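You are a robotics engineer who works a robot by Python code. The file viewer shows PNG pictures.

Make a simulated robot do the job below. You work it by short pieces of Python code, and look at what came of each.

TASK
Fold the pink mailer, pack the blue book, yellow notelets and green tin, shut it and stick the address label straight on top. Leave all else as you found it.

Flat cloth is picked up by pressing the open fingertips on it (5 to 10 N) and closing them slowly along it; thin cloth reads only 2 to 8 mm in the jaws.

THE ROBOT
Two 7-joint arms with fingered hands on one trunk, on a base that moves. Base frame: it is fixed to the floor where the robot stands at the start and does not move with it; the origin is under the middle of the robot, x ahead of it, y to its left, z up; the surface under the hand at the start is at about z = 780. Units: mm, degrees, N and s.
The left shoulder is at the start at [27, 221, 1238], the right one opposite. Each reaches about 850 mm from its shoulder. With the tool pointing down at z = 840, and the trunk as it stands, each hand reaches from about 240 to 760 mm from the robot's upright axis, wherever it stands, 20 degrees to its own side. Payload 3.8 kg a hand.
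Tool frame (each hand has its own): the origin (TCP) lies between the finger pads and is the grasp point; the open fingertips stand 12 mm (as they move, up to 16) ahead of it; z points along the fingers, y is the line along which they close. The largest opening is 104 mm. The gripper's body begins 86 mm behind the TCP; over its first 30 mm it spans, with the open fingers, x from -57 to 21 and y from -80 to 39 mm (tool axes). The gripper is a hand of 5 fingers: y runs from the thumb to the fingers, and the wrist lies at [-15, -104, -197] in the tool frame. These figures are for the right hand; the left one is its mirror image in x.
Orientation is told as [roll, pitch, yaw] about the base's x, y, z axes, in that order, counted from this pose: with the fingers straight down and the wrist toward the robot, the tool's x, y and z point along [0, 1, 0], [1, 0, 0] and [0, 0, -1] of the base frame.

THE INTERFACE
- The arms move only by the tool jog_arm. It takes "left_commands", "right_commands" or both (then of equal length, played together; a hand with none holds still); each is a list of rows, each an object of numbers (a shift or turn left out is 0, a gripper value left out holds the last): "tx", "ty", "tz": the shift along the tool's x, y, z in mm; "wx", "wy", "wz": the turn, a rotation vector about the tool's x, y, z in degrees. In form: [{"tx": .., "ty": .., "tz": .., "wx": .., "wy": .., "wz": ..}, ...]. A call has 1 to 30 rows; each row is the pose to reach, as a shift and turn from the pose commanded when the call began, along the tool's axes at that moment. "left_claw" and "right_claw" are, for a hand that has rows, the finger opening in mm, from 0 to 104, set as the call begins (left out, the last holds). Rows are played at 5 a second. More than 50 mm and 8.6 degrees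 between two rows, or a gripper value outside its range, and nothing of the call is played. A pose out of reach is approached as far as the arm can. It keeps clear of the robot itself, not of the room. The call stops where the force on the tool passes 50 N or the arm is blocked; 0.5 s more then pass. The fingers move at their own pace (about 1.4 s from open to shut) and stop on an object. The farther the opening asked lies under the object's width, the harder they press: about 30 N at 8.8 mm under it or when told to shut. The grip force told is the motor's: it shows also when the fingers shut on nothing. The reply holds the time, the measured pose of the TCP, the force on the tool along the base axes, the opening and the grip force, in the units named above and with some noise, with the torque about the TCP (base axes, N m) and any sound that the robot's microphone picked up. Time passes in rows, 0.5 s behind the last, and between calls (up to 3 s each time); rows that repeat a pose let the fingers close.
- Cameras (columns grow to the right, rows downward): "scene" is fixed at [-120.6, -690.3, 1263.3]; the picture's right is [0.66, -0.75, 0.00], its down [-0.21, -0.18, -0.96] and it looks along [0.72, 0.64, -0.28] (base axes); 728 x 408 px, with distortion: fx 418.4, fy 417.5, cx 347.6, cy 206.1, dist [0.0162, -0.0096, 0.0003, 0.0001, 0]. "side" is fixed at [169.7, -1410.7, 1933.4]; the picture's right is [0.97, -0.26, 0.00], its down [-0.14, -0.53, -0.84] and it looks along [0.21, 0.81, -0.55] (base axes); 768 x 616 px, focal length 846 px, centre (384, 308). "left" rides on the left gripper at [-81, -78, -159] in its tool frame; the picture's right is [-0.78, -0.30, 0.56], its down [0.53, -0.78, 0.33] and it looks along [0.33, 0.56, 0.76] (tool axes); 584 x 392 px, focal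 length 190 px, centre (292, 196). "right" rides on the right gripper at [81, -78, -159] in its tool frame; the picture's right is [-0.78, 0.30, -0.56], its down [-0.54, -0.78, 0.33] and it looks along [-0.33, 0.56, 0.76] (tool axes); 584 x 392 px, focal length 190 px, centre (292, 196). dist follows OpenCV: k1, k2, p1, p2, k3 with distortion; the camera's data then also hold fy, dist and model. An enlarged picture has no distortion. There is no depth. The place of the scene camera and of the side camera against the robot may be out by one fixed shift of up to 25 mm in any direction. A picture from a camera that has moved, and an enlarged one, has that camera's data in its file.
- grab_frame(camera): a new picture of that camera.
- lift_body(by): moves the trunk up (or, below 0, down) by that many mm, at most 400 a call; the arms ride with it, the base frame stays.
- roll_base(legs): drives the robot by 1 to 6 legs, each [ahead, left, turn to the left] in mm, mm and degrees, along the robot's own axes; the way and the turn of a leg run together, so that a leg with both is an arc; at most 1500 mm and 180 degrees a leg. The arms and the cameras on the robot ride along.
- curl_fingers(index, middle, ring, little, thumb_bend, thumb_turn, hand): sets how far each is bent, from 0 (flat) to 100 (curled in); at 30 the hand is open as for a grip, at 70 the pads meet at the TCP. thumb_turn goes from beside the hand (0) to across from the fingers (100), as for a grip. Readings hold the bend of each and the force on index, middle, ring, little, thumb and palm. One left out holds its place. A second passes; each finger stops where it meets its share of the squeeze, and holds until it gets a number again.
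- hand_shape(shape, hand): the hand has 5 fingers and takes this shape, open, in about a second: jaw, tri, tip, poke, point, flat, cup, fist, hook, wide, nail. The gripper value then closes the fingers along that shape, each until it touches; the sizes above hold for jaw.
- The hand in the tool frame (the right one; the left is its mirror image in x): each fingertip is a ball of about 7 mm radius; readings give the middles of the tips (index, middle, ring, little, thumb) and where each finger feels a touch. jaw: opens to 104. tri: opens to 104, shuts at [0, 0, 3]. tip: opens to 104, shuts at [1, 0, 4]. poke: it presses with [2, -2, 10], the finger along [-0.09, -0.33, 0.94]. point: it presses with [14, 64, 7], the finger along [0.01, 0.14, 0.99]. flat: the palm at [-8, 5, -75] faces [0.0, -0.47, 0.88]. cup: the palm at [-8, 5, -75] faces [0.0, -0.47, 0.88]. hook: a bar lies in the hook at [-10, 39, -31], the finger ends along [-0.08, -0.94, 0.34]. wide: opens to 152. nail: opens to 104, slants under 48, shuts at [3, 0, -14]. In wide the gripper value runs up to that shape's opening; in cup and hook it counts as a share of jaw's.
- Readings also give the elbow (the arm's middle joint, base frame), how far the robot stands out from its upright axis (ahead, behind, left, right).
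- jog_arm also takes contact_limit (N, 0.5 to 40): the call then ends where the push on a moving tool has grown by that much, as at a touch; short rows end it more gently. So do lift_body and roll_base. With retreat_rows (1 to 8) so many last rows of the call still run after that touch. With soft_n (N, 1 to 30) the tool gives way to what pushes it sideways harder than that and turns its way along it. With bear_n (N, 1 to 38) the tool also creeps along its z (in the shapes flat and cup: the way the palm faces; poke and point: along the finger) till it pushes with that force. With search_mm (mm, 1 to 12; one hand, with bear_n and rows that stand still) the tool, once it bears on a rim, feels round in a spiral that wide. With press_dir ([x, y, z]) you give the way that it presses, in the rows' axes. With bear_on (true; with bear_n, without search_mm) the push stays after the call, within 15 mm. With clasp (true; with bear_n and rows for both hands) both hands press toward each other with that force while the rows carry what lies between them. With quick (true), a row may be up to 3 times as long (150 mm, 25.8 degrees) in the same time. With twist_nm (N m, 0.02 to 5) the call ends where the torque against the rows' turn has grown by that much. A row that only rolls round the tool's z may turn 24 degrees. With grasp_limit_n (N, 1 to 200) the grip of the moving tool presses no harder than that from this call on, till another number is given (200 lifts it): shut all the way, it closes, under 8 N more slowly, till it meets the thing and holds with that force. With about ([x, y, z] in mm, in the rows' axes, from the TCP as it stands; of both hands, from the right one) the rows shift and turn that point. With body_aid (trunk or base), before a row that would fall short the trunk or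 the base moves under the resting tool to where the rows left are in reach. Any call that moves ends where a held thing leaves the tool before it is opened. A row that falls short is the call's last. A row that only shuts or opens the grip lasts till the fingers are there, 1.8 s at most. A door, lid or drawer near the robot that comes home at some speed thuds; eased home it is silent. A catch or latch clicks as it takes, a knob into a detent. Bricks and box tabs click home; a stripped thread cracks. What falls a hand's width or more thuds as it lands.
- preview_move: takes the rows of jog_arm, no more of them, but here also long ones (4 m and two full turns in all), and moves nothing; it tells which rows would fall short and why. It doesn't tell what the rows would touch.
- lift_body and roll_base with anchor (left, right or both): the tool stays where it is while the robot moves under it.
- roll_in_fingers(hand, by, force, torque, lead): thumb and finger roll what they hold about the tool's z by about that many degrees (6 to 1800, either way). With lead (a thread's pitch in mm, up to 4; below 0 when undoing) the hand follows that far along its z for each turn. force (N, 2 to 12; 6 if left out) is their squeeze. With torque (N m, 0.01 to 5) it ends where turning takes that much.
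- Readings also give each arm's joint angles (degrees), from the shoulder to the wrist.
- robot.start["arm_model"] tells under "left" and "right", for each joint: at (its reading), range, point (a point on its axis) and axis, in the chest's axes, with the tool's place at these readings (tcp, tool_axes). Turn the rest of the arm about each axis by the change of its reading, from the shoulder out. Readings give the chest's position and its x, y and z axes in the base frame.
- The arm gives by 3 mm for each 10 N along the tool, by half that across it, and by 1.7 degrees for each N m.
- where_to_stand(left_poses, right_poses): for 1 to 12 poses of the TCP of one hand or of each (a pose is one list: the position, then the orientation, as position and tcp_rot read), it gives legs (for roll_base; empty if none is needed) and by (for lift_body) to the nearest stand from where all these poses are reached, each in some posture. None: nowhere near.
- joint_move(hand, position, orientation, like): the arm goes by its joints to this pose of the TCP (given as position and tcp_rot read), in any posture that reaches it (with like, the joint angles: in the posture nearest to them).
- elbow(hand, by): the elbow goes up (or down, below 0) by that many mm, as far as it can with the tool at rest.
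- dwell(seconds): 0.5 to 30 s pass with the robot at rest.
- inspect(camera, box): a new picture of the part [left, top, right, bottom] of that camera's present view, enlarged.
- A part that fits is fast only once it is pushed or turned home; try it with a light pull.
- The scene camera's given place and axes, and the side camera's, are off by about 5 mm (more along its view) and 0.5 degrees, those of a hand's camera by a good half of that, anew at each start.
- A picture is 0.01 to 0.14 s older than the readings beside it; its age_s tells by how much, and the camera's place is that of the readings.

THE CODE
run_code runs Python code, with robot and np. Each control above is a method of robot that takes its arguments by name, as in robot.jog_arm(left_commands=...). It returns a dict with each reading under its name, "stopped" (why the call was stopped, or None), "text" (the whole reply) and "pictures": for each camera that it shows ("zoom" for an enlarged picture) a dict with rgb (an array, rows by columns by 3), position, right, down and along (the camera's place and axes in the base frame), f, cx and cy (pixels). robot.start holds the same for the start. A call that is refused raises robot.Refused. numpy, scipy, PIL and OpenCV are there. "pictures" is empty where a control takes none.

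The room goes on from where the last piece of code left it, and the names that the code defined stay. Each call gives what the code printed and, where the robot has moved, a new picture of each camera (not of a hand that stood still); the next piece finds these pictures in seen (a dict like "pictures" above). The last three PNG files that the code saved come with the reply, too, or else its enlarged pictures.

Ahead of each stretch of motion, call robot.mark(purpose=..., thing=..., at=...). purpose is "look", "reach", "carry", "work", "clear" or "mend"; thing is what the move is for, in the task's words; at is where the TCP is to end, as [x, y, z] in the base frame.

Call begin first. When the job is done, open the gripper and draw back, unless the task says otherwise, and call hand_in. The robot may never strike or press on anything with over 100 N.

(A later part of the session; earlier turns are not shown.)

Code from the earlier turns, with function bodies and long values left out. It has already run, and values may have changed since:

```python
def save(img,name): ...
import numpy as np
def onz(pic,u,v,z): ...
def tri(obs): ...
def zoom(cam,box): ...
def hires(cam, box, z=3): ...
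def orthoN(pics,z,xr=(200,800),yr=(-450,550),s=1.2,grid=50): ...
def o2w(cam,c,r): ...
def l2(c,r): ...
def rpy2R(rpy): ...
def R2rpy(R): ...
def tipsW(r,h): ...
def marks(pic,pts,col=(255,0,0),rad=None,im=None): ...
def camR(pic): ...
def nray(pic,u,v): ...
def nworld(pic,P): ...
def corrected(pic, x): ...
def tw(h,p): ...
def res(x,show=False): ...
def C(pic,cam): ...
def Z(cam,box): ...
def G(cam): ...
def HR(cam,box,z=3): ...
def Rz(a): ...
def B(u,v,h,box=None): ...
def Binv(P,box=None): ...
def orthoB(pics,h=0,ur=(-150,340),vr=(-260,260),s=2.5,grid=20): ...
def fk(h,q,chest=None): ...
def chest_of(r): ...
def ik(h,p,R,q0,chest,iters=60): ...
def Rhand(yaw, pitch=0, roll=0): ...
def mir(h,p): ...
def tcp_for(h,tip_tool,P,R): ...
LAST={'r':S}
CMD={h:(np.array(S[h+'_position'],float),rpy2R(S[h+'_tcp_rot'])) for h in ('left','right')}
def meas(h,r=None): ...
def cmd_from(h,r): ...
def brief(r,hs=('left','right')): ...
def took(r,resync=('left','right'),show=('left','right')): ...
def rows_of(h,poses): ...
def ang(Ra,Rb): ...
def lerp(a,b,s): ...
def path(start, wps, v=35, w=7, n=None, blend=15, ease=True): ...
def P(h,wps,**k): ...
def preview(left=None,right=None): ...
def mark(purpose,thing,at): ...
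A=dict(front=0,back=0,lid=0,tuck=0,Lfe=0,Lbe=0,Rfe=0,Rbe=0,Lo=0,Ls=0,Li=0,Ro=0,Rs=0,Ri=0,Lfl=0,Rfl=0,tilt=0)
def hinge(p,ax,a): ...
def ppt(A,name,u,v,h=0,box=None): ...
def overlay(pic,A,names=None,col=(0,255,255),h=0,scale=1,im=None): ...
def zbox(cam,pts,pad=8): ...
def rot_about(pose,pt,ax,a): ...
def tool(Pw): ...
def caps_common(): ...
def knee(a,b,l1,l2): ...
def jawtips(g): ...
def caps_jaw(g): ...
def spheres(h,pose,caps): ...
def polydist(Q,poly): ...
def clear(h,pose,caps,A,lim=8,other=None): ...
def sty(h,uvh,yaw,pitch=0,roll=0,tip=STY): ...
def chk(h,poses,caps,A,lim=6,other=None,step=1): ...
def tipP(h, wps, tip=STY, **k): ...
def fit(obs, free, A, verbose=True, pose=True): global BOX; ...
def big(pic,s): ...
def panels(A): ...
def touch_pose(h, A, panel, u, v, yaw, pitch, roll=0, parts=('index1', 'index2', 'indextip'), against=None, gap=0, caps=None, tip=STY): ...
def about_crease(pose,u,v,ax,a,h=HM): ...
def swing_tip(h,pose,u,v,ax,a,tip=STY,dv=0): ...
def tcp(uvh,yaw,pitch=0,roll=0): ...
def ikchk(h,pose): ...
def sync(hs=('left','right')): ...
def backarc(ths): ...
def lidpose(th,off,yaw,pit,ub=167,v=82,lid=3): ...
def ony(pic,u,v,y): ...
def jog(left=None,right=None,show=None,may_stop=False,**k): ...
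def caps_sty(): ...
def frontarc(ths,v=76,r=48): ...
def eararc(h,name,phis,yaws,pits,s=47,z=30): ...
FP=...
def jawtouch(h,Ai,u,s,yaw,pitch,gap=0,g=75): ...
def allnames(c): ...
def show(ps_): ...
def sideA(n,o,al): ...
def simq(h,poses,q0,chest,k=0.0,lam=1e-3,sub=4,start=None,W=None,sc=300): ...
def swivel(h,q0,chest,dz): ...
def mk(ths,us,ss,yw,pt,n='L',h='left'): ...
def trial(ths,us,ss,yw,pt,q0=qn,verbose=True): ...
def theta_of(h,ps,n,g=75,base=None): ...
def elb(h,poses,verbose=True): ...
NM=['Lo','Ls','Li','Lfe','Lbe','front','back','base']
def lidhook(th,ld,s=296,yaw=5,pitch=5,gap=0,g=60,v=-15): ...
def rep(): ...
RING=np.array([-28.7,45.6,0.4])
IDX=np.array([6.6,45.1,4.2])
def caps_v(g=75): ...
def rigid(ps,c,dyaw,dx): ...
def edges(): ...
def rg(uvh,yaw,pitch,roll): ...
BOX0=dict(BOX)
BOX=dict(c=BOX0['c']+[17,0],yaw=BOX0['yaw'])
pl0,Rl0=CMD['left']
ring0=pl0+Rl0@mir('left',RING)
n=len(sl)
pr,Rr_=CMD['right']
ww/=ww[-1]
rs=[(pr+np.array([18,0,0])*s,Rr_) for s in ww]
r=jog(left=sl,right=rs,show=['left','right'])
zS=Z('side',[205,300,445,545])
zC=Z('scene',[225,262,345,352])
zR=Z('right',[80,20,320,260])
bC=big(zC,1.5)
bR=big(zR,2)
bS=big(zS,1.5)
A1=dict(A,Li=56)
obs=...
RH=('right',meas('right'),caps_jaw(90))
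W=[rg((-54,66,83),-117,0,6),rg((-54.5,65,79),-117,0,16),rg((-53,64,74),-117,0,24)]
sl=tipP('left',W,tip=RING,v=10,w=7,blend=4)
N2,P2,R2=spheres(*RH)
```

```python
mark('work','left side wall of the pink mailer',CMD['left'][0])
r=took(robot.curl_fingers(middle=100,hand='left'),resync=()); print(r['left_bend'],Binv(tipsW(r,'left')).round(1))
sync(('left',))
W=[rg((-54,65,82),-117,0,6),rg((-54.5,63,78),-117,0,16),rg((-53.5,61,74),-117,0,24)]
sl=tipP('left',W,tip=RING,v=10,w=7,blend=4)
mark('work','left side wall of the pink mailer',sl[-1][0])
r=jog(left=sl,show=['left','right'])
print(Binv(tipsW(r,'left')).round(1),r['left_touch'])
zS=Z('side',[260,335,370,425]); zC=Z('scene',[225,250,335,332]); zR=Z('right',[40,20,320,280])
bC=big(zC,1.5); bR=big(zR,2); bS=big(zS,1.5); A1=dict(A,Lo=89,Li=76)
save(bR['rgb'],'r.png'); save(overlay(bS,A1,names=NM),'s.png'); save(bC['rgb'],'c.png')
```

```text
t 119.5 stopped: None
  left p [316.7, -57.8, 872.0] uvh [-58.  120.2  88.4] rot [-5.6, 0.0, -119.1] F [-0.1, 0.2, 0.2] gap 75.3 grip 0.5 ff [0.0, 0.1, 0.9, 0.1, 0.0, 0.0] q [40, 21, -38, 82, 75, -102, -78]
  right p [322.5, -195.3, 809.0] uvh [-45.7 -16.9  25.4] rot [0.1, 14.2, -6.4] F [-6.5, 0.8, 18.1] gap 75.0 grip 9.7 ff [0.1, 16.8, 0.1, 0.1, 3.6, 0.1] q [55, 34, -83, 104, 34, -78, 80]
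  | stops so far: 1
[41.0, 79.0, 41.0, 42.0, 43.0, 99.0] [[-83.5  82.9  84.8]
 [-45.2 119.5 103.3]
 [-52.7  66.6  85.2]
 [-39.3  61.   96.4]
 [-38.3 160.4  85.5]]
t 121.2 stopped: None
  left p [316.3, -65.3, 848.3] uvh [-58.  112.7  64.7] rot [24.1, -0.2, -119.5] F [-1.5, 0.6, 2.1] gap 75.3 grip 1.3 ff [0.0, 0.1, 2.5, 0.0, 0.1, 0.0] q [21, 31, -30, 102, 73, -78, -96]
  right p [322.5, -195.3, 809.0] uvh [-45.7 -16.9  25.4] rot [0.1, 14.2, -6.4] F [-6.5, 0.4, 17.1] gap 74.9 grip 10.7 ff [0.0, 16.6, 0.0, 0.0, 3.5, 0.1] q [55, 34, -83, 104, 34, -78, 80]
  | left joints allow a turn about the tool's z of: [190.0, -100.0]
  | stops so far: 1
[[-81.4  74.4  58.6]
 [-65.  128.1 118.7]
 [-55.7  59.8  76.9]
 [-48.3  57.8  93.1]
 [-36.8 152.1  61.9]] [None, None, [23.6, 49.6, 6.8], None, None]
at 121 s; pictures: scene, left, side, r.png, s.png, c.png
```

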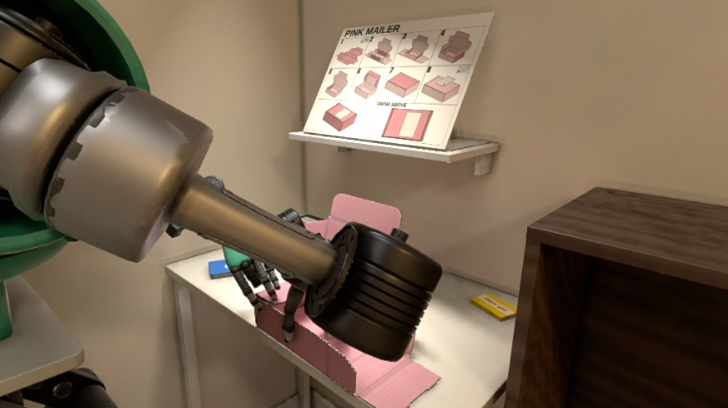

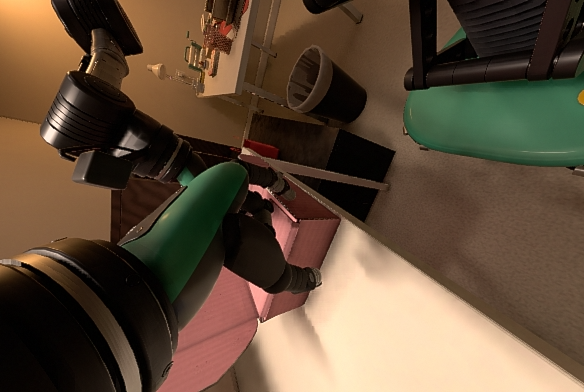

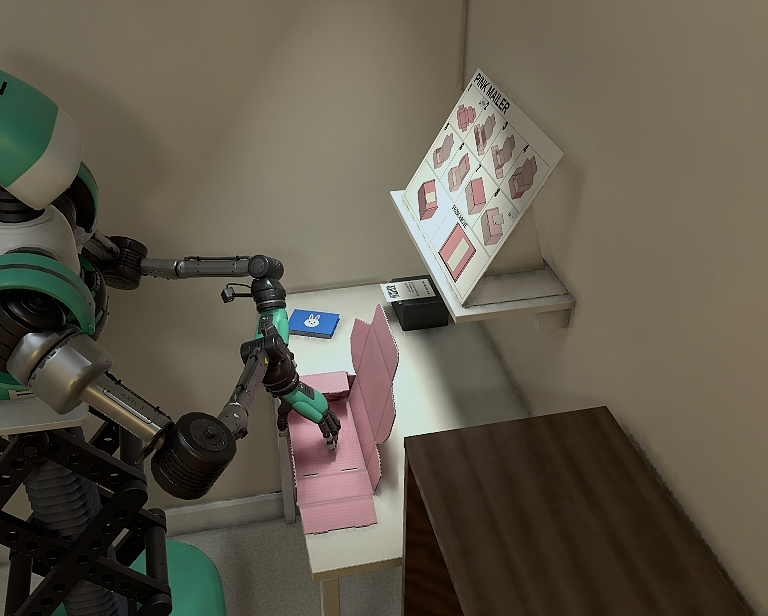

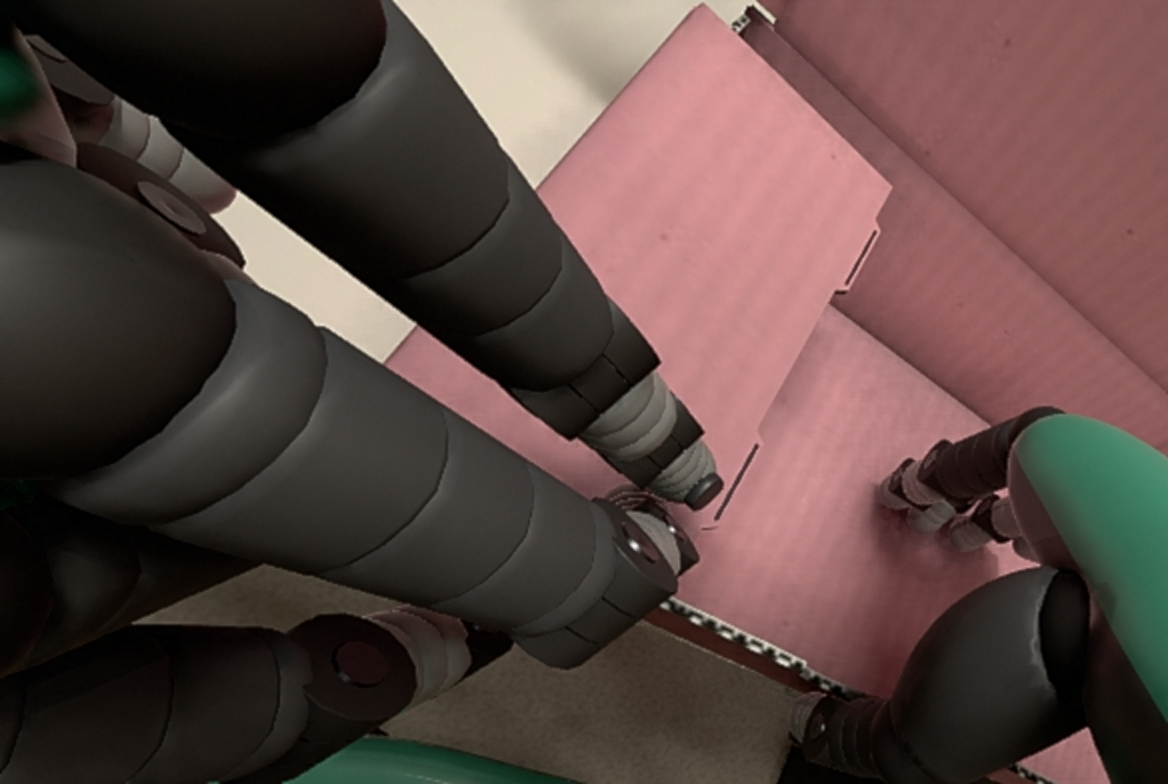

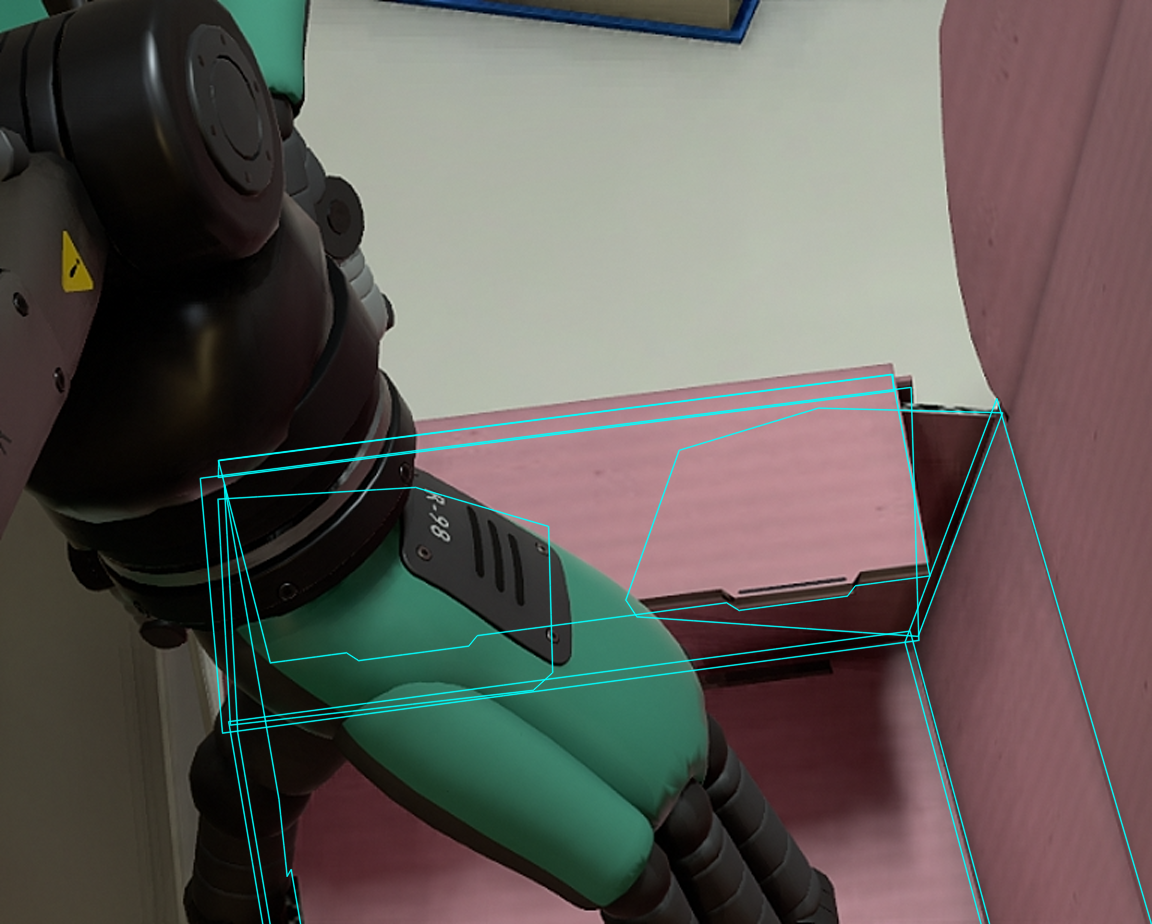

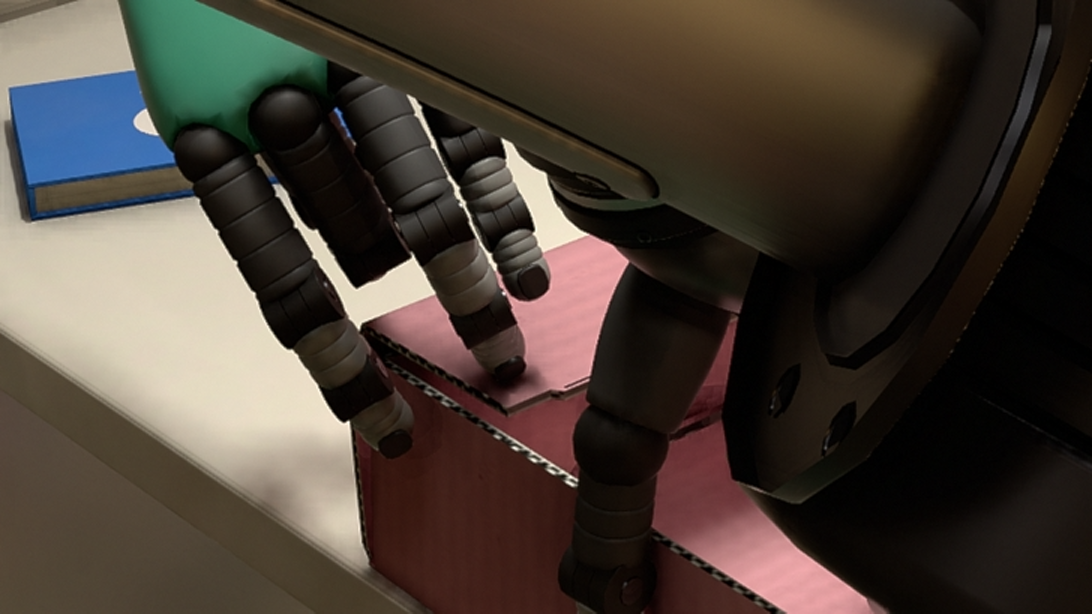

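```python
sync(); A.update(Lo=88,Ls=16,Li=76,front=88)
def lidhook(th,ld,s=296,yaw=5,pitch=5,gap=0,g=104,v=-15):
    a=dict(A,back=th,lid=ld,tuck=max(0,(ld-A['lid'])*0.3))
    return touch_pose('right',a,'tuck',s,v,yaw,pitch,parts=FP,gap=gap,caps=caps_jaw(g),tip=jawtips(g)[0]),a
h0,_=lidhook(A['back'],A['lid'],gap=10,pitch=4,v=-5,yaw=3)
print(Binv(CMD['right'][0]).round(1))
r1=tcp((-46,-18,33),-3,15.5)
w=[tcp((-46,-22,95),-2,15),tcp((-5,-20,235),0,9),tcp((55,-14,282),2,5),(h0[0]+[8,0,50],h0[1]),h0]
up=[r1]+path(r1,w,v=38,w=8,blend=22)
pl_=[lidhook(t,l,pitch=p,v=-5,yaw=3) for t,l,p in ((72,5.5,4),(77,6.5,1),(82,8,-2),(87,9.5,-5))]
pull=path(h0,[x for x,_ in pl_],v=16,w=6,blend=0)
show(up+pull)
lq=(CMD['left'][0]+Rz(BOX['yaw'])@np.array([2,0,-3.]),CMD['left'][1])
LH=('left',lq,caps_v())
chk('right',up,caps_jaw(104),A,lim=8,other=LH); chk('right',pull,caps_jaw(104),dict(A,back=40),lim=-5,other=LH); o=elb('right',up+pull)
print(clear('left',lq,caps_v(),pl_[-1][1],lim=15))
r=preview(right=up+pull)
```

```text
[-46.8 -19.7  18.2]
0 [-46. -18.  33.] [ 0. 16. -3.]
1 [-46. -19.  51.] [ 0. 15. -3.]
2 [-45. -21.  87.] [ 0. 15. -2.]
3 [-38. -22. 122.] [ 0. 14. -2.]
4 [-28. -21. 157.] [ 0. 12. -1.]
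5 [-18. -21. 192.] [ 0. 11. -1.]
6 [ -6. -20. 226.] [ 0.  9. -0.]
7 [ 18. -18. 253.] [0. 7. 1.]
8 [ 47. -15. 274.] [0. 6. 2.]
9 [ 82. -14. 275.] [0. 5. 2.]
10 [109. -14. 255.] [0. 4. 3.]
11 [106. -14. 230.] [0. 4. 3.]
12 [104. -14. 218.] [0. 4. 3.]
13 [ 97. -14. 219.] [0. 4. 3.]
14 [ 83. -14. 222.] [-0.  3.  3.]
15 [ 69. -14. 225.] [0. 2. 3.]
16 [ 55. -14. 226.] [ 0. -0.  3.]
17 [ 40. -14. 227.] [ 0. -2.  3.]
18 [ 26. -14. 226.] [-0. -3.  3.]
19 [ 16. -14. 226.] [-0. -4.  3.]
20 [ 11. -14. 225.] [ 0. -5.  3.]
0 {'middletip|base': 6.1, 'indextip|base': 6.4, 'thumb1|front': 7.8}
right elbow x 134.0 191.0 y -520.0 -471.0 z 1085.0 1183.0 q end [ 71.  39. -74. 119.  35. -88.  74.] margin [ 91.  51.  65.  25. 113.  21.  94.]
{('ringtip', 'Li'): -6.0, ('indextip', 'front'): -1.0, ('index2', 'front'): 2.9, ('ring2', 'Li'): 3.3, ('index2', 'Li'): 10.7, ('ringtip', 'front'): 11.4, ('indextip', 'Li'): 11.7, ('fist', 'Li'): 13.0, ('ring2', 'front'): 14.4, ('littletip', 'Li'): 14.4}
preview: every row is in reach
right fingertips at the last pose, as now bent (base frame): [[439.0, -189.0, 1011.0], [438.0, -205.0, 1010.0], [439.0, -223.0, 1013.0], [435.0, -238.0, 1033.0], [349.0, -191.0, 1002.0]]
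at 121 s; pictures: scene, side
```

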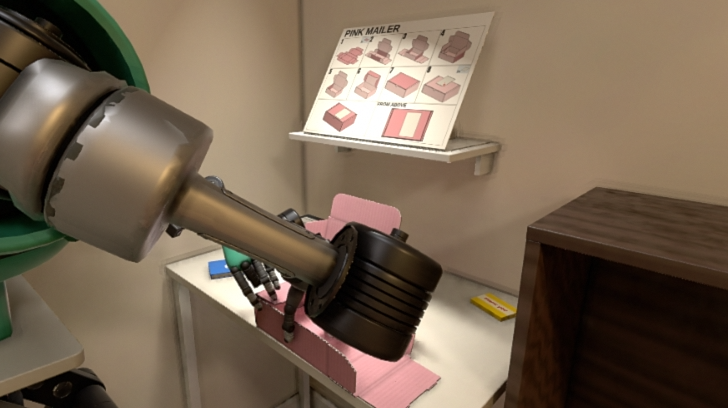

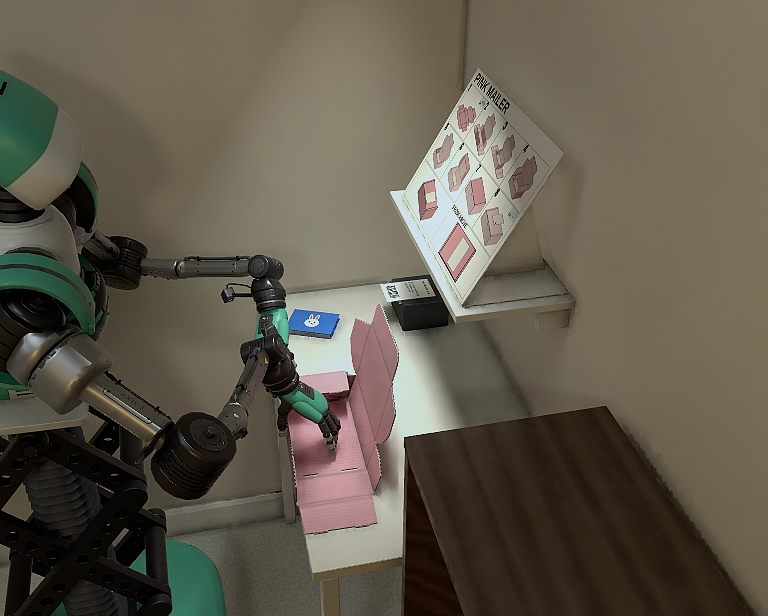

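```python
rs=[tcp((-46,-18,24),-3,15.5)]+up+pull
ls=[lerp(CMD['left'],lq,0.6),lq]
mark('work','back wall of the pink mailer',rs[-1][0])
r=jog(left=ls,right=rs,right_claw=104,show=['left','right'])
print(Binv(tipsW(r,'left')).round(1),r['left_touch'])
zS=Z('side',[235,335,385,455]); zC=Z('scene',[235,255,345,337]); zR=Z('right',[60,170,300,370])
bC=big(zC,1.5); bR=big(zR,2); bS=big(zS,1.5); A1=dict(A,back=87,lid=9.5,Lbe=90)
save(overlay(bR,A1,names=NM),'r.png'); save(overlay(bS,A1,names=NM),'s.png'); save(bC['rgb'],'c.png')
```

```text
t 126.8 stopped: None
  left p [320.2, -64.7, 843.0] uvh [-54.1 113.4  59.4] rot [24.1, 0.0, -119.5] F [-0.4, -0.6, 1.2] gap 75.3 grip 1.3 ff [0.5, 0.1, 1.2, 0.0, 0.1, 0.0] q [20, 30, -30, 101, 72, -77, -97]
  right p [379.8, -195.5, 1008.8] uvh [ 11.6 -14.4 225.2] rot [-0.1, -5.0, 0.2] F [-0.4, 0.7, 0.1] gap 98.9 grip 0.1 ff [0.3, 0.0, 0.0, 0.0, 0.0, 0.0] q [71, 39, -75, 120, 35, -88, 74]
  | left joints allow a turn about the tool's z of: [190.0, -90.0]
  | right joints allow a turn about the tool's z of: [100.0, -230.0]
  | stops so far: 1
[[-77.5  76.4  53.6]
 [-64.  126.2 115.4]
 [-51.9  60.5  71.4]
 [-44.5  58.5  87.7]
 [-32.9 152.9  56.8]] [[-0.8, 42.6, 5.9], None, [24.5, 47.6, 7.3], None, None]
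at 127 s; pictures: scene, right, left, side, r.png, s.png, c.png
```

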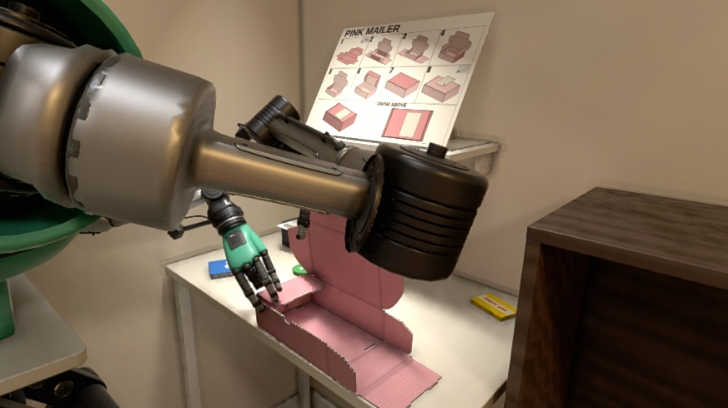

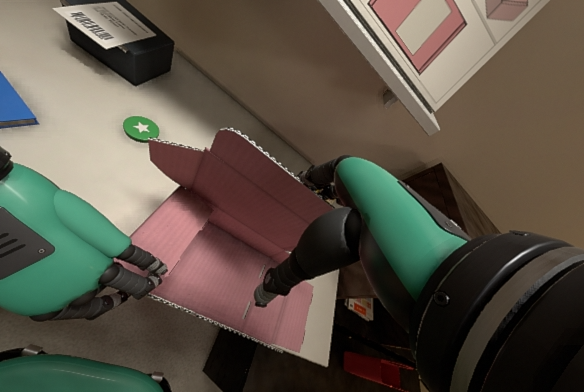

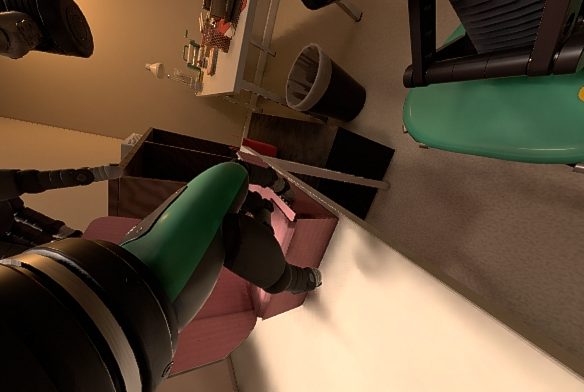

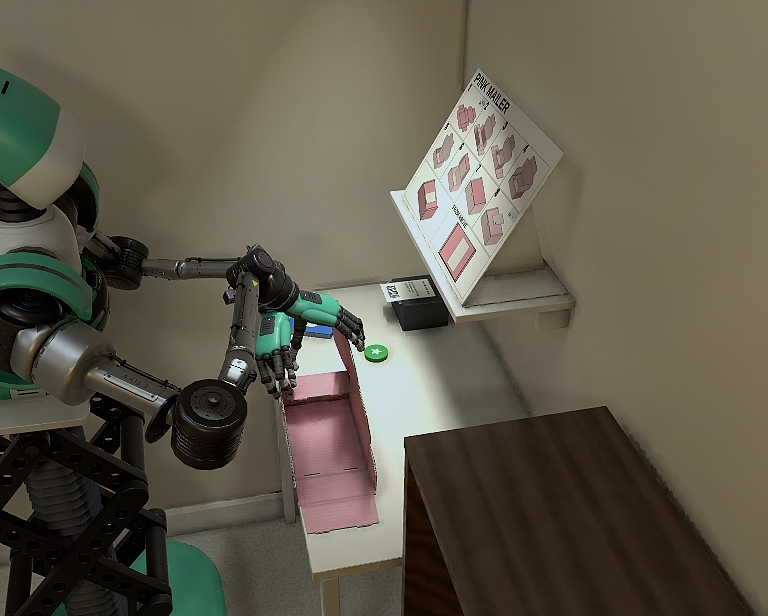

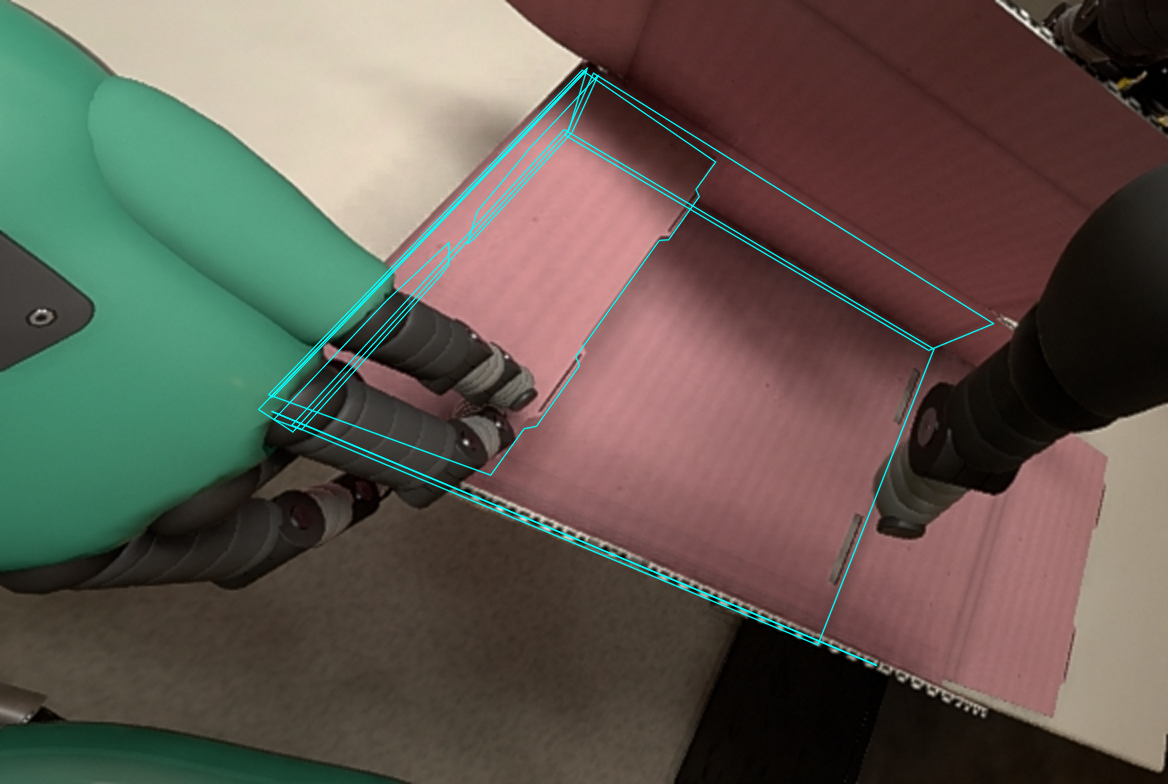

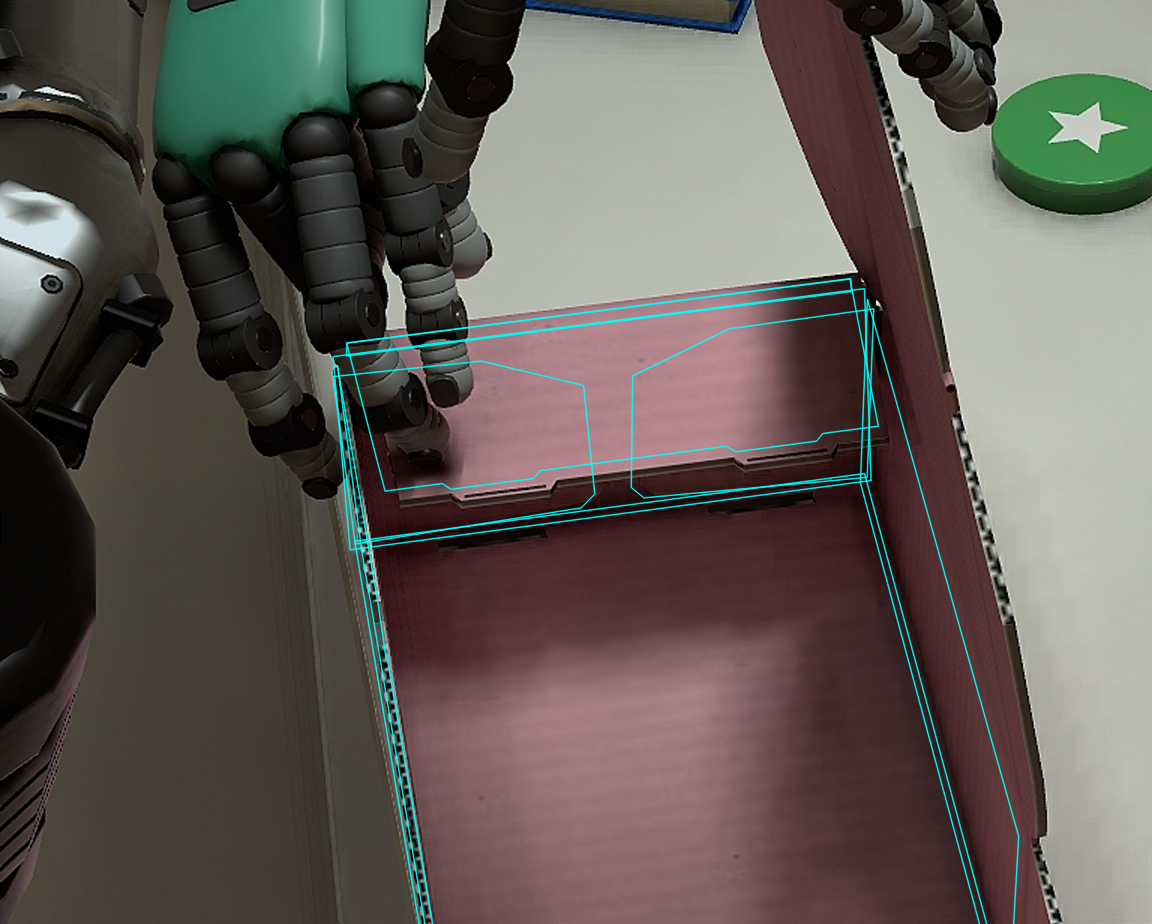

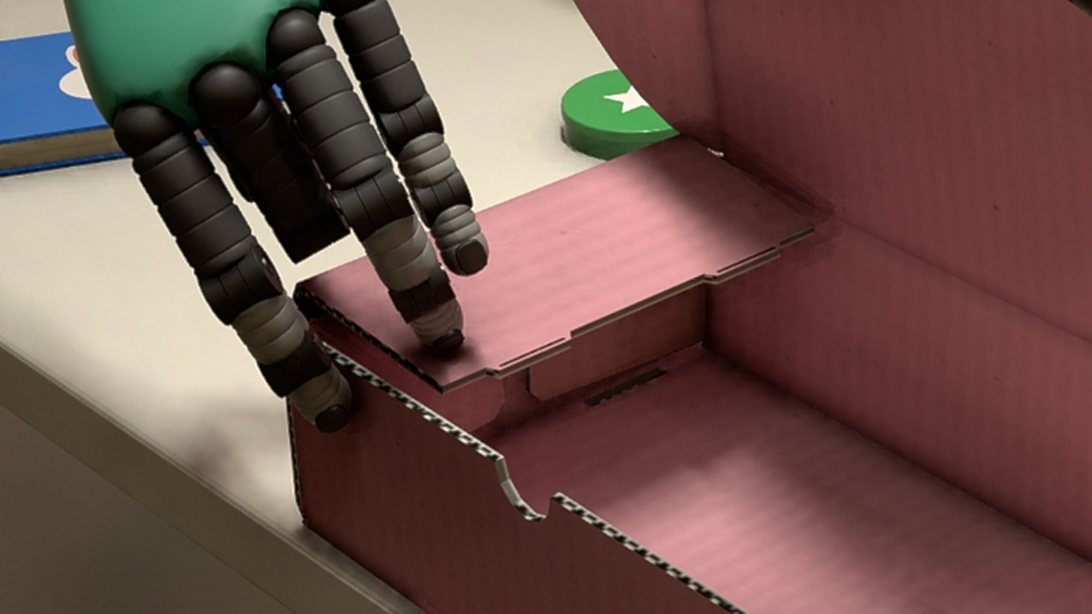

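```python
obs=[(bC,443,393,'Li',-63.5,238.8,0),(bS,401,507,'Li',-63.5,238.8,0),(bC,816,229,'Li',63.5,238.8,-1),(bS,887,439,'Li',63.5,238.8,-1),(bC,296,283,'Li',-66.7,177,-3),(bS,857,272,'Li',66.7,177,-3),(bC,681,135,'Li',66.7,177,-3),
 (bC,305,523,'base',-70.5,107.3,-2),(bC,705,345,'base',69,105.3,0),(bC,504,455,'front',-132.3,10,0),(bC,558,492,'front',-132.3,-10,0),(bR,1107,455,'Ri',63.5,-238.8,0),(bR,1052,715,'Ri',-63.5,-238.8,0),(bS,951,386,'lid',266,-96.5,0),(bC,722,154,'back',131.7,105.3,0),(bR,997,316,'back',131.7,-105.3,0),
 (bC,539,400,'Lbe',72,166,0),(bC,497,416,'Lfe',-72.5,166,0)]
A.update(A1); fit(obs,['front','back','Lo','Ls','Li','lid','Lfe','Lbe'],A); rep(); edges()
print(Binv(tipsW(LAST['r'],'left')).round(1)); sync(('left',)); print(Binv(CMD['left'][0]+CMD['left'][1]@mir('left',RING)).round(1))
```

```text
c [ 372.8 -181.7] yaw -2.77 {'front': np.float64(84.9), 'back': np.float64(86.2), 'Lo': np.float64(83.3), 'Ls': np.float64(55.1), 'Li': np.float64(46.5), 'lid': np.float64(11.4), 'Lfe': np.float64(90.5), 'Lbe': np.float64(88.1)} err [0.3 0.4 0.4 1.5 0.7 1.9 0.6 0.8 1.  1.2 0.3 0.4 0.7 0.8 4.3 0.4 0.8 0.4]
Lfe -127.5 144 [-35.7 103.5  60.2]
Lfe -114 170 [ -8.6 103.3  49.1]
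Lbe 127 144 [ 34.2 105.1  58.9]
Lbe 114 169.5 [  7.9 106.   47.7]
Lo 0 171.5 [  0.  113.3  62.4]
Li 0 177 [  0.  110.9  64.4]
Li 0 238.8 [-0.  49.3 59.2]
[[-81.6 211.4   8. ]
 [-68.1 156.6 -49.5]
 [-55.9 225.7 -11.1]
 [-48.6 226.4 -27.5]
 [-37.  134.9  11.3]]
table edge u at v: [(107, -74.6), (0, -72.6), (-107, -70.5), (-210, -68.5)]
[[-81.6  77.2  53.6]
 [-68.1 127.  115.4]
 [-55.9  61.4  71.4]
 [-48.6  59.4  87.7]
 [-37.  153.8  56.8]]
[-55.6  61.5  70.5]
at 127 s; pictures: scene, side
```

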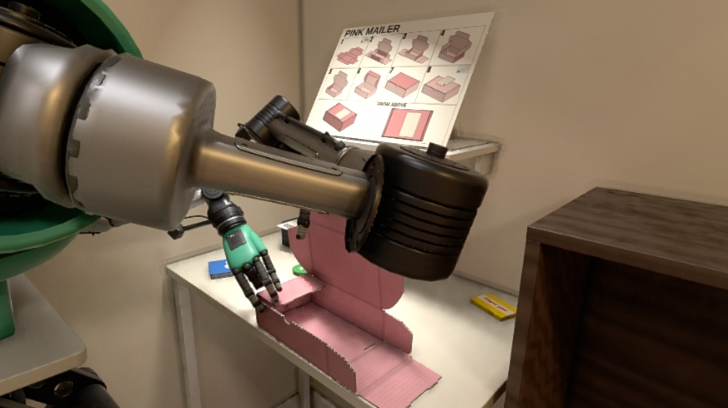

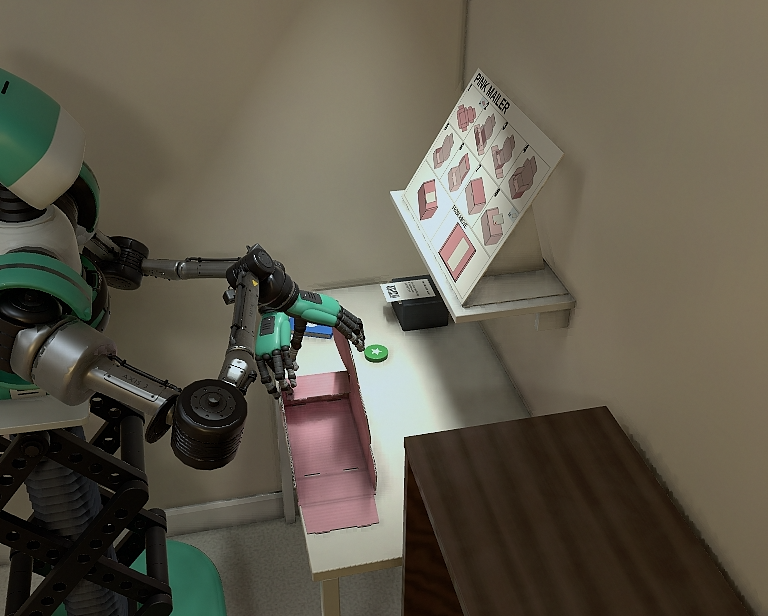

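```python
A.update(Lfe=90,Lbe=90)
def ringon(al,s,u,yaw,pitch,roll,Lo=89):
    rel=al+90-Lo; a=dict(A,Lo=Lo,Ls=rel*0.52,Li=rel*0.48)
    return touch_pose('left',a,'Li',u,177+s,yaw,pitch,roll,parts=('ring2','ringtip'),caps=caps_v(),tip=RING),a
Wv=[ringon(104,48,-54.5,-117,2,19,86),ringon(114,47,-53.5,-117,5,13,88),ringon(124,46,-52.5,-117,8,7),ringon(134,45,-52,-117,11,2),ringon(142,44,-52,-117,13,0)]
for ps,a in Wv:
    print(Binv(ps[0]+ps[1]@mir('left',RING)).round(1),Binv(ps[0]+ps[1]@mir('left',IDX)).round(1),Binv(ps[0]+ps[1]@mir('left',jawtips(75)[4])).round(0),Binv(ps[0]).round(1))
    print('   ',clear('left',ps,caps_v(),a,lim=6,other=('right',meas('right'),caps_jaw(104))))
sl=tipP('left',[x for x,_ in Wv[:4]],tip=RING,v=7,w=6,blend=0); o=elb('left',sl); print(len(sl))
```

```text
[-54.5  58.8  62.6] [-82.7  74.3  47.5] [-36. 152.  54.] [-58.  112.1  55.2]
    {('ringtip', 'Li'): -0.4, ('indextip', 'front'): 0.0, ('index2', 'front'): 2.6}
[-53.5  58.5  54.2] [-82.7  75.   42.6] [-36. 152.  53.] [-57.6 112.1  52.1]
    {('ringtip', 'Li'): -0.3, ('indextip', 'front'): 0.4, ('index2', 'front'): 2.3}
[-52.5  60.6  46.4] [-82.6  77.7  38.5] [-36. 155.  53.] [-57.2 114.2  49.7]
    {('ringtip', 'Li'): -0.3, ('indextip', 'front'): 0.7, ('index2', 'front'): 1.8}
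[-52.   65.   39.5] [-82.7  82.3  34.7] [-37. 158.  53.] [-57.2 118.   47.6]
    {('ringtip', 'Li'): -0.3, ('indextip', 'front'): 1.1, ('index2', 'front'): 1.6, ('fist', 'Li'): 5.0, ('fist', 'Ls'): 5.5}
[-52.   69.4  34.8] [-82.8  86.6  31.2] [-37. 162.  53.] [-57.4 121.9  45.5]
    {('ringtip', 'Li'): -0.4, ('fist', 'Li'): 1.1, ('indextip', 'front'): 1.6, ('fist', 'Ls'): 1.8, ('index2', 'front'): 2.0, ('fist', 'Lo'): 6.0}
left elbow x 33.0 91.0 y 177.0 214.0 z 998.0 1014.0 q end [ 35.  23. -42.  89.  63. -93. -80.] margin [ 88.  46. 105.  44.  93.  22.  77.]
7
at 127 s; pictures: none, as the robot has not moved
```

```python
off=Rz(BOX['yaw'])@np.array([1.5,0,0])
sl=tipP('left',[(x[0]+off,x[1]) for x,_ in Wv[:4]],tip=RING,v=7,w=6,blend=0)
mark('work','left side wall of the pink mailer',sl[-1][0])
r=jog(left=sl,show=['left','right'])
print(Binv(tipsW(r,'left')).round(1),r['left_touch'])
zS=Z('side',[255,345,375,441]); zC=Z('scene',[235,255,345,337]); zR=Z('right',[60,170,300,370])
bC=big(zC,1.5); bR=big(zR,2); bS=big(zS,1.5); A1=Wv[3][1]
save(overlay(bR,A1,names=NM),'r.png'); save(bS['rgb'],'s.png'); save(bC['rgb'],'c.png')
```

```text
t 128.9 stopped: None
  left p [324.0, -60.5, 832.1] uvh [-54.6 118.7  48.5] rot [2.2, 11.0, -119.9] F [-1.3, -0.8, 1.4] gap 75.3 grip 0.4 ff [0.7, 0.1, 1.3, 0.0, 0.0, 0.0] q [36, 23, -42, 89, 63, -93, -80]
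  right p [379.8, -195.5, 1008.8] uvh [  7.6 -13.5 225.2] rot [-0.1, -5.0, 0.2] F [0.8, 0.1, -0.3] gap 99.7 grip 0.0 ff [0.6, 0.1, 0.1, 0.0, 0.1, 0.1] q [71, 39, -75, 120, 35, -88, 74]
  | left joints allow a turn about the tool's z of: [90.0, -130.0]
  | stops so far: 1
[[-79.2  84.   36.4]
 [-50.  111.6 106.2]
 [-50.1  65.1  41.2]
 [-38.9  58.3  53.5]
 [-34.2 158.2  54.2]] [[-0.7, 41.9, 4.7], None, [24.0, 47.4, 7.1], None, None]
at 129 s; pictures: scene, left, side, r.png, s.png, c.png
```

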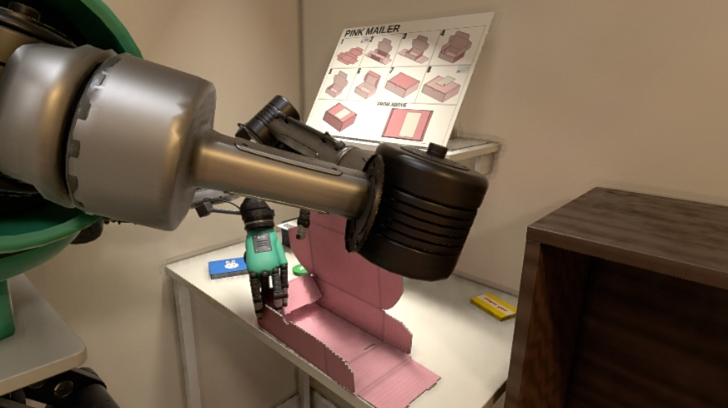

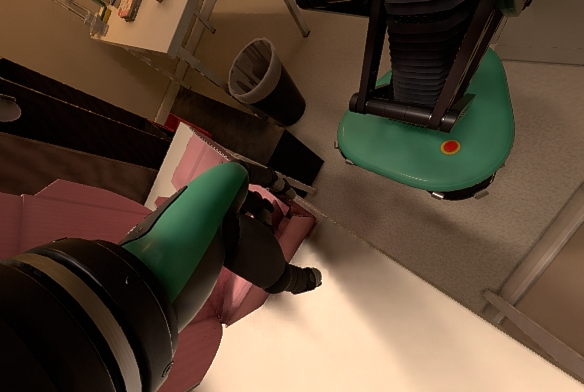

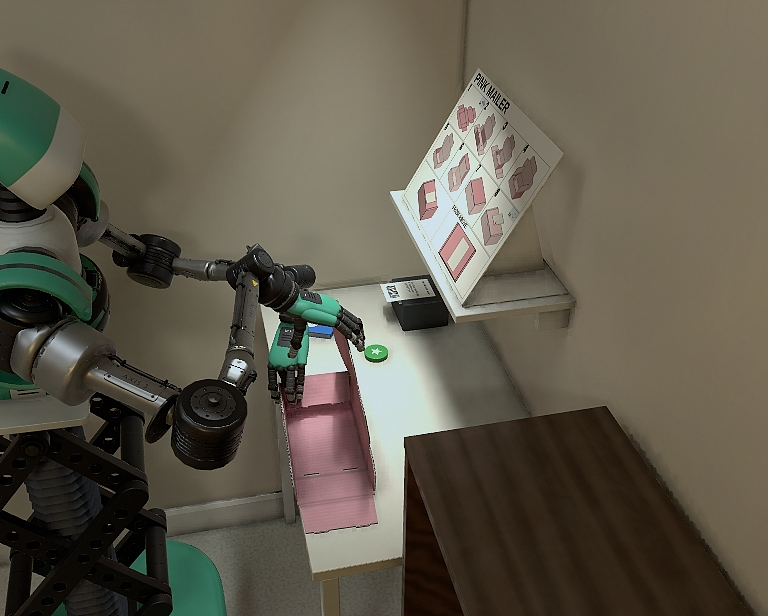

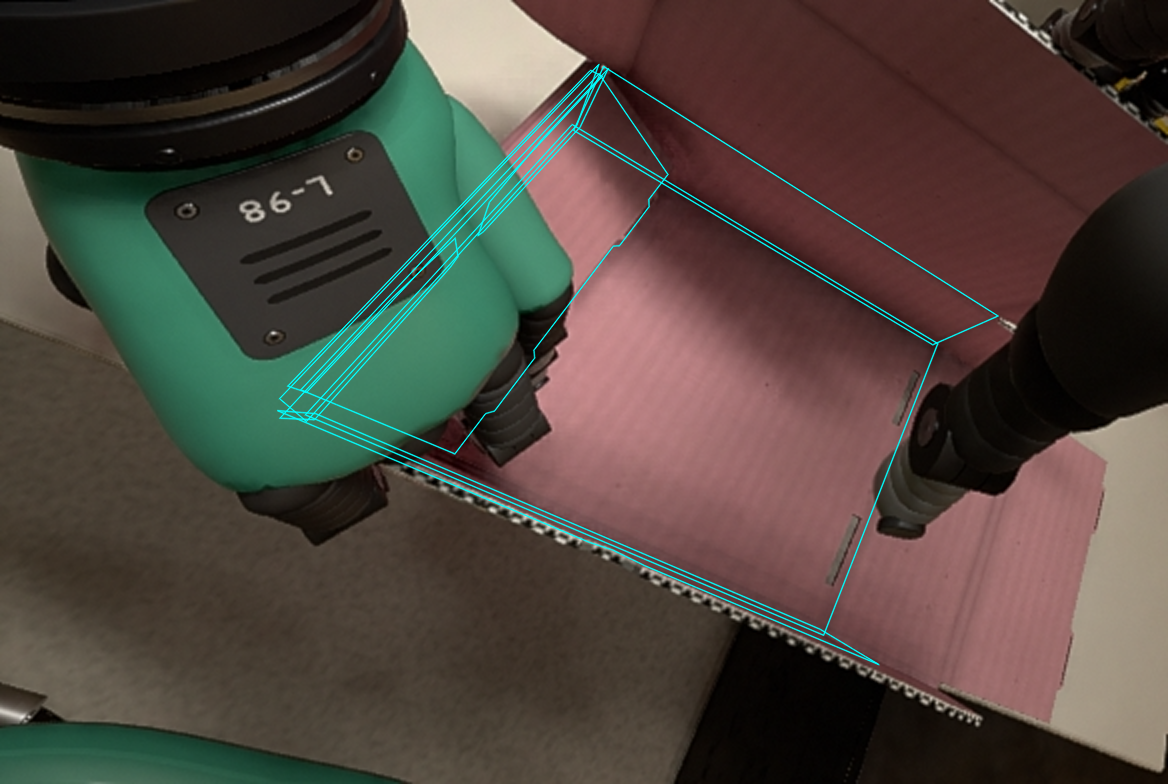

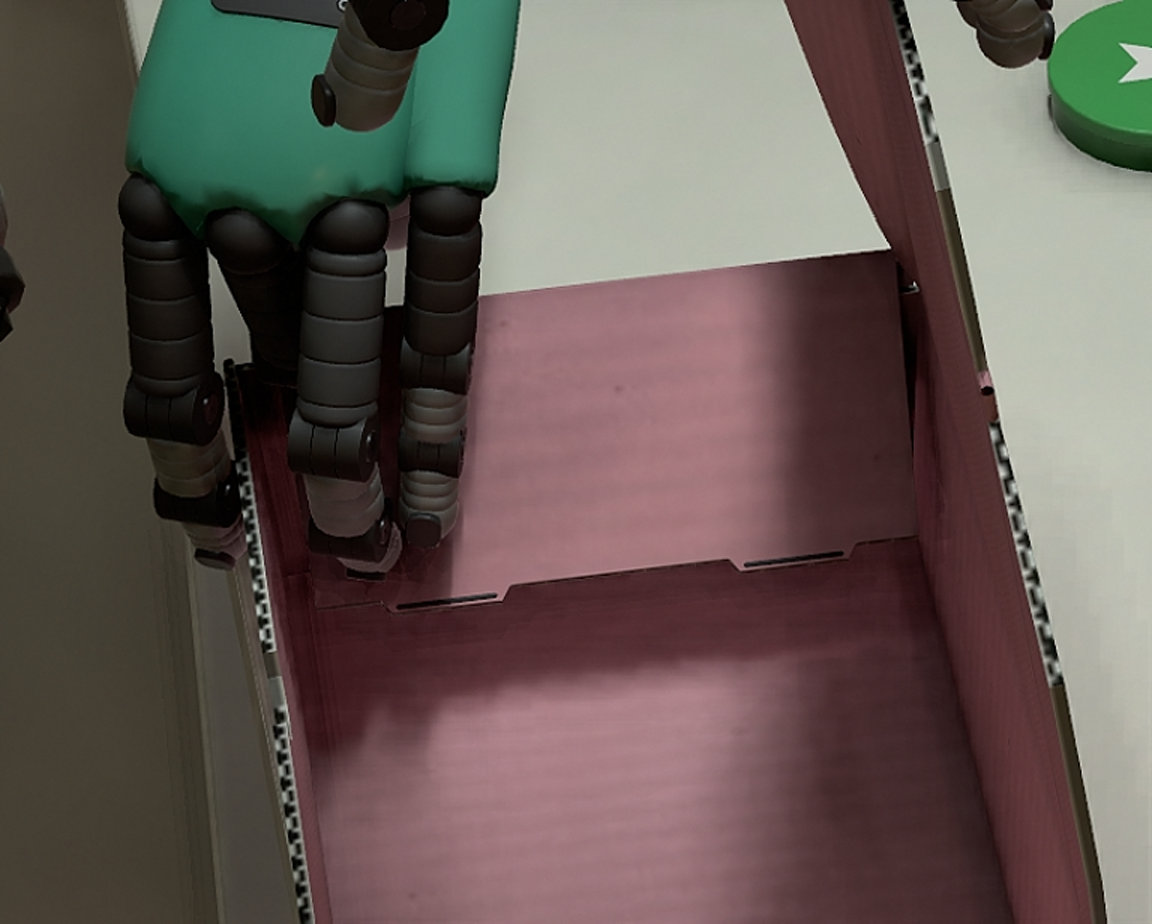

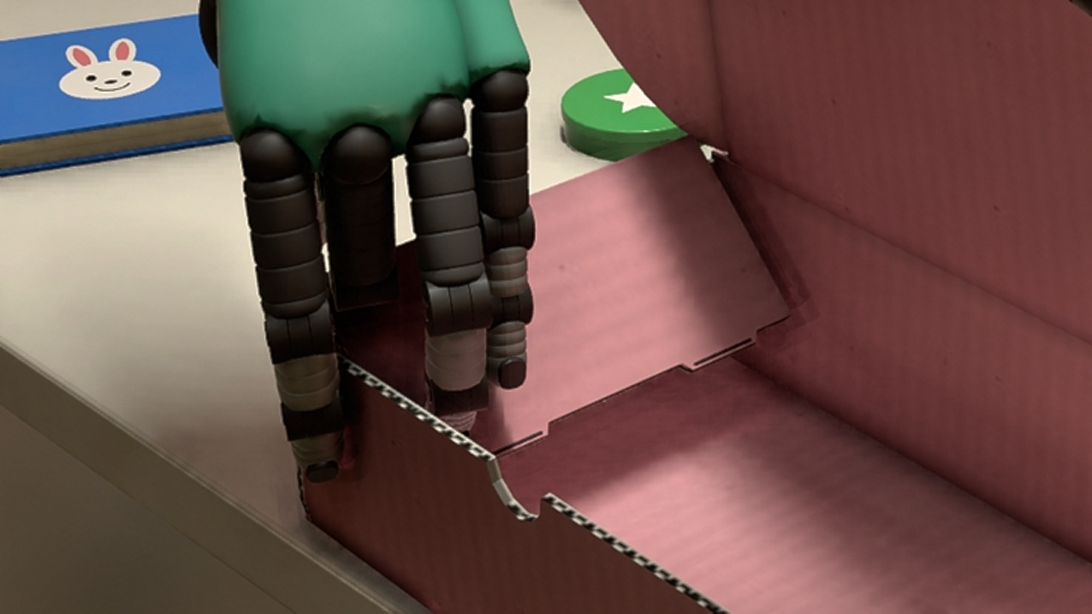

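```python
obs=[(bS,318,609,'Li',-63.5,238.8,-3),(bS,917,536,'Li',63.5,238.8,-3),(bC,791,316,'Li',63.5,238.8,-3),(bS,893,250,'Li',66.7,177,-3),(bC,695,137,'Li',66.7,177,-3),(bC,692,370,'Li',26,241.5,-3),(bS,741,571,'Li',26,241.5,-3),(bS,501,600,'Li',-26,241.5,-3),
 (bC,308,520,'base',-70.5,107.3,-2),(bC,496,456,'front',-132.3,10,0),(bC,550,493,'front',-132.3,-10,0),(bR,1106,461,'Ri',63.5,-238.8,0),(bR,1049,721,'Ri',-63.5,-238.8,0),(bS,988,386,'lid',266,-96.5,0),(bC,716,152,'back',131.7,105.3,0),(bR,1000,318,'back',131.7,-105.3,0),(bS,233,361,'front',-132.3,105.3,0)]
A.update(A1); fit(obs,['front','back','Lo','Ls','Li','lid'],A); rep(); edges()
print(Binv(tipsW(LAST['r'],'left')).round(1)); print(clear('left',meas('left'),caps_v(),A,lim=10))
```

```text
c [ 373.1 -181.3] yaw -3.53 {'front': np.float64(83.5), 'back': np.float64(85.5), 'Lo': np.float64(83.7), 'Ls': np.float64(57.7), 'Li': np.float64(78.0), 'lid': np.float64(12.5)} err [0.5 1.1 0.2 1.  1.3 0.5 1.2 0.5 0.7 1.1 0.4 0.6 1.1 1.4 0.5 1.1 0.5]
Lfe -127.5 144 [-37.1 103.8  61. ]
Lfe -114 170 [ -9.8 103.8  50.5]
Lbe 127 144 [ 34.9 103.8  59.3]
Lbe 114 169.5 [  8.5 103.8  48.4]
Lo 0 171.5 [  0.  112.9  62.5]
Li 0 177 [ -0.  111.   64.6]
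Li 0 238.8 [ 0.  63.2 25.4]
[[-80.5 216.9   3.7]
 [-51.6 151.1 -32.5]
 [-51.2 228.2 -11.7]
 [-39.9 225.5 -25.4]
 [-36.5 147.7  37.4]]
table edge u at v: [(107, -76.3), (0, -72.8), (-107, -69.3), (-210, -66.0)]
[[-80.5  82.5  36.4]
 [-51.6 110.5 106.2]
 [-51.2  64.   41.2]
 [-39.9  57.4  53.5]
 [-36.5 157.4  54.2]]
{('indextip', 'front'): -1.1, ('index2', 'front'): -0.8, ('ringtip', 'Li'): 0.6, ('fist', 'Li'): 8.7, ('indextip', 'Li'): 9.5, ('fist', 'Ls'): 9.8, ('ring2', 'Li'): 10.0}
at 129 s; pictures: none, as the robot has not moved
```

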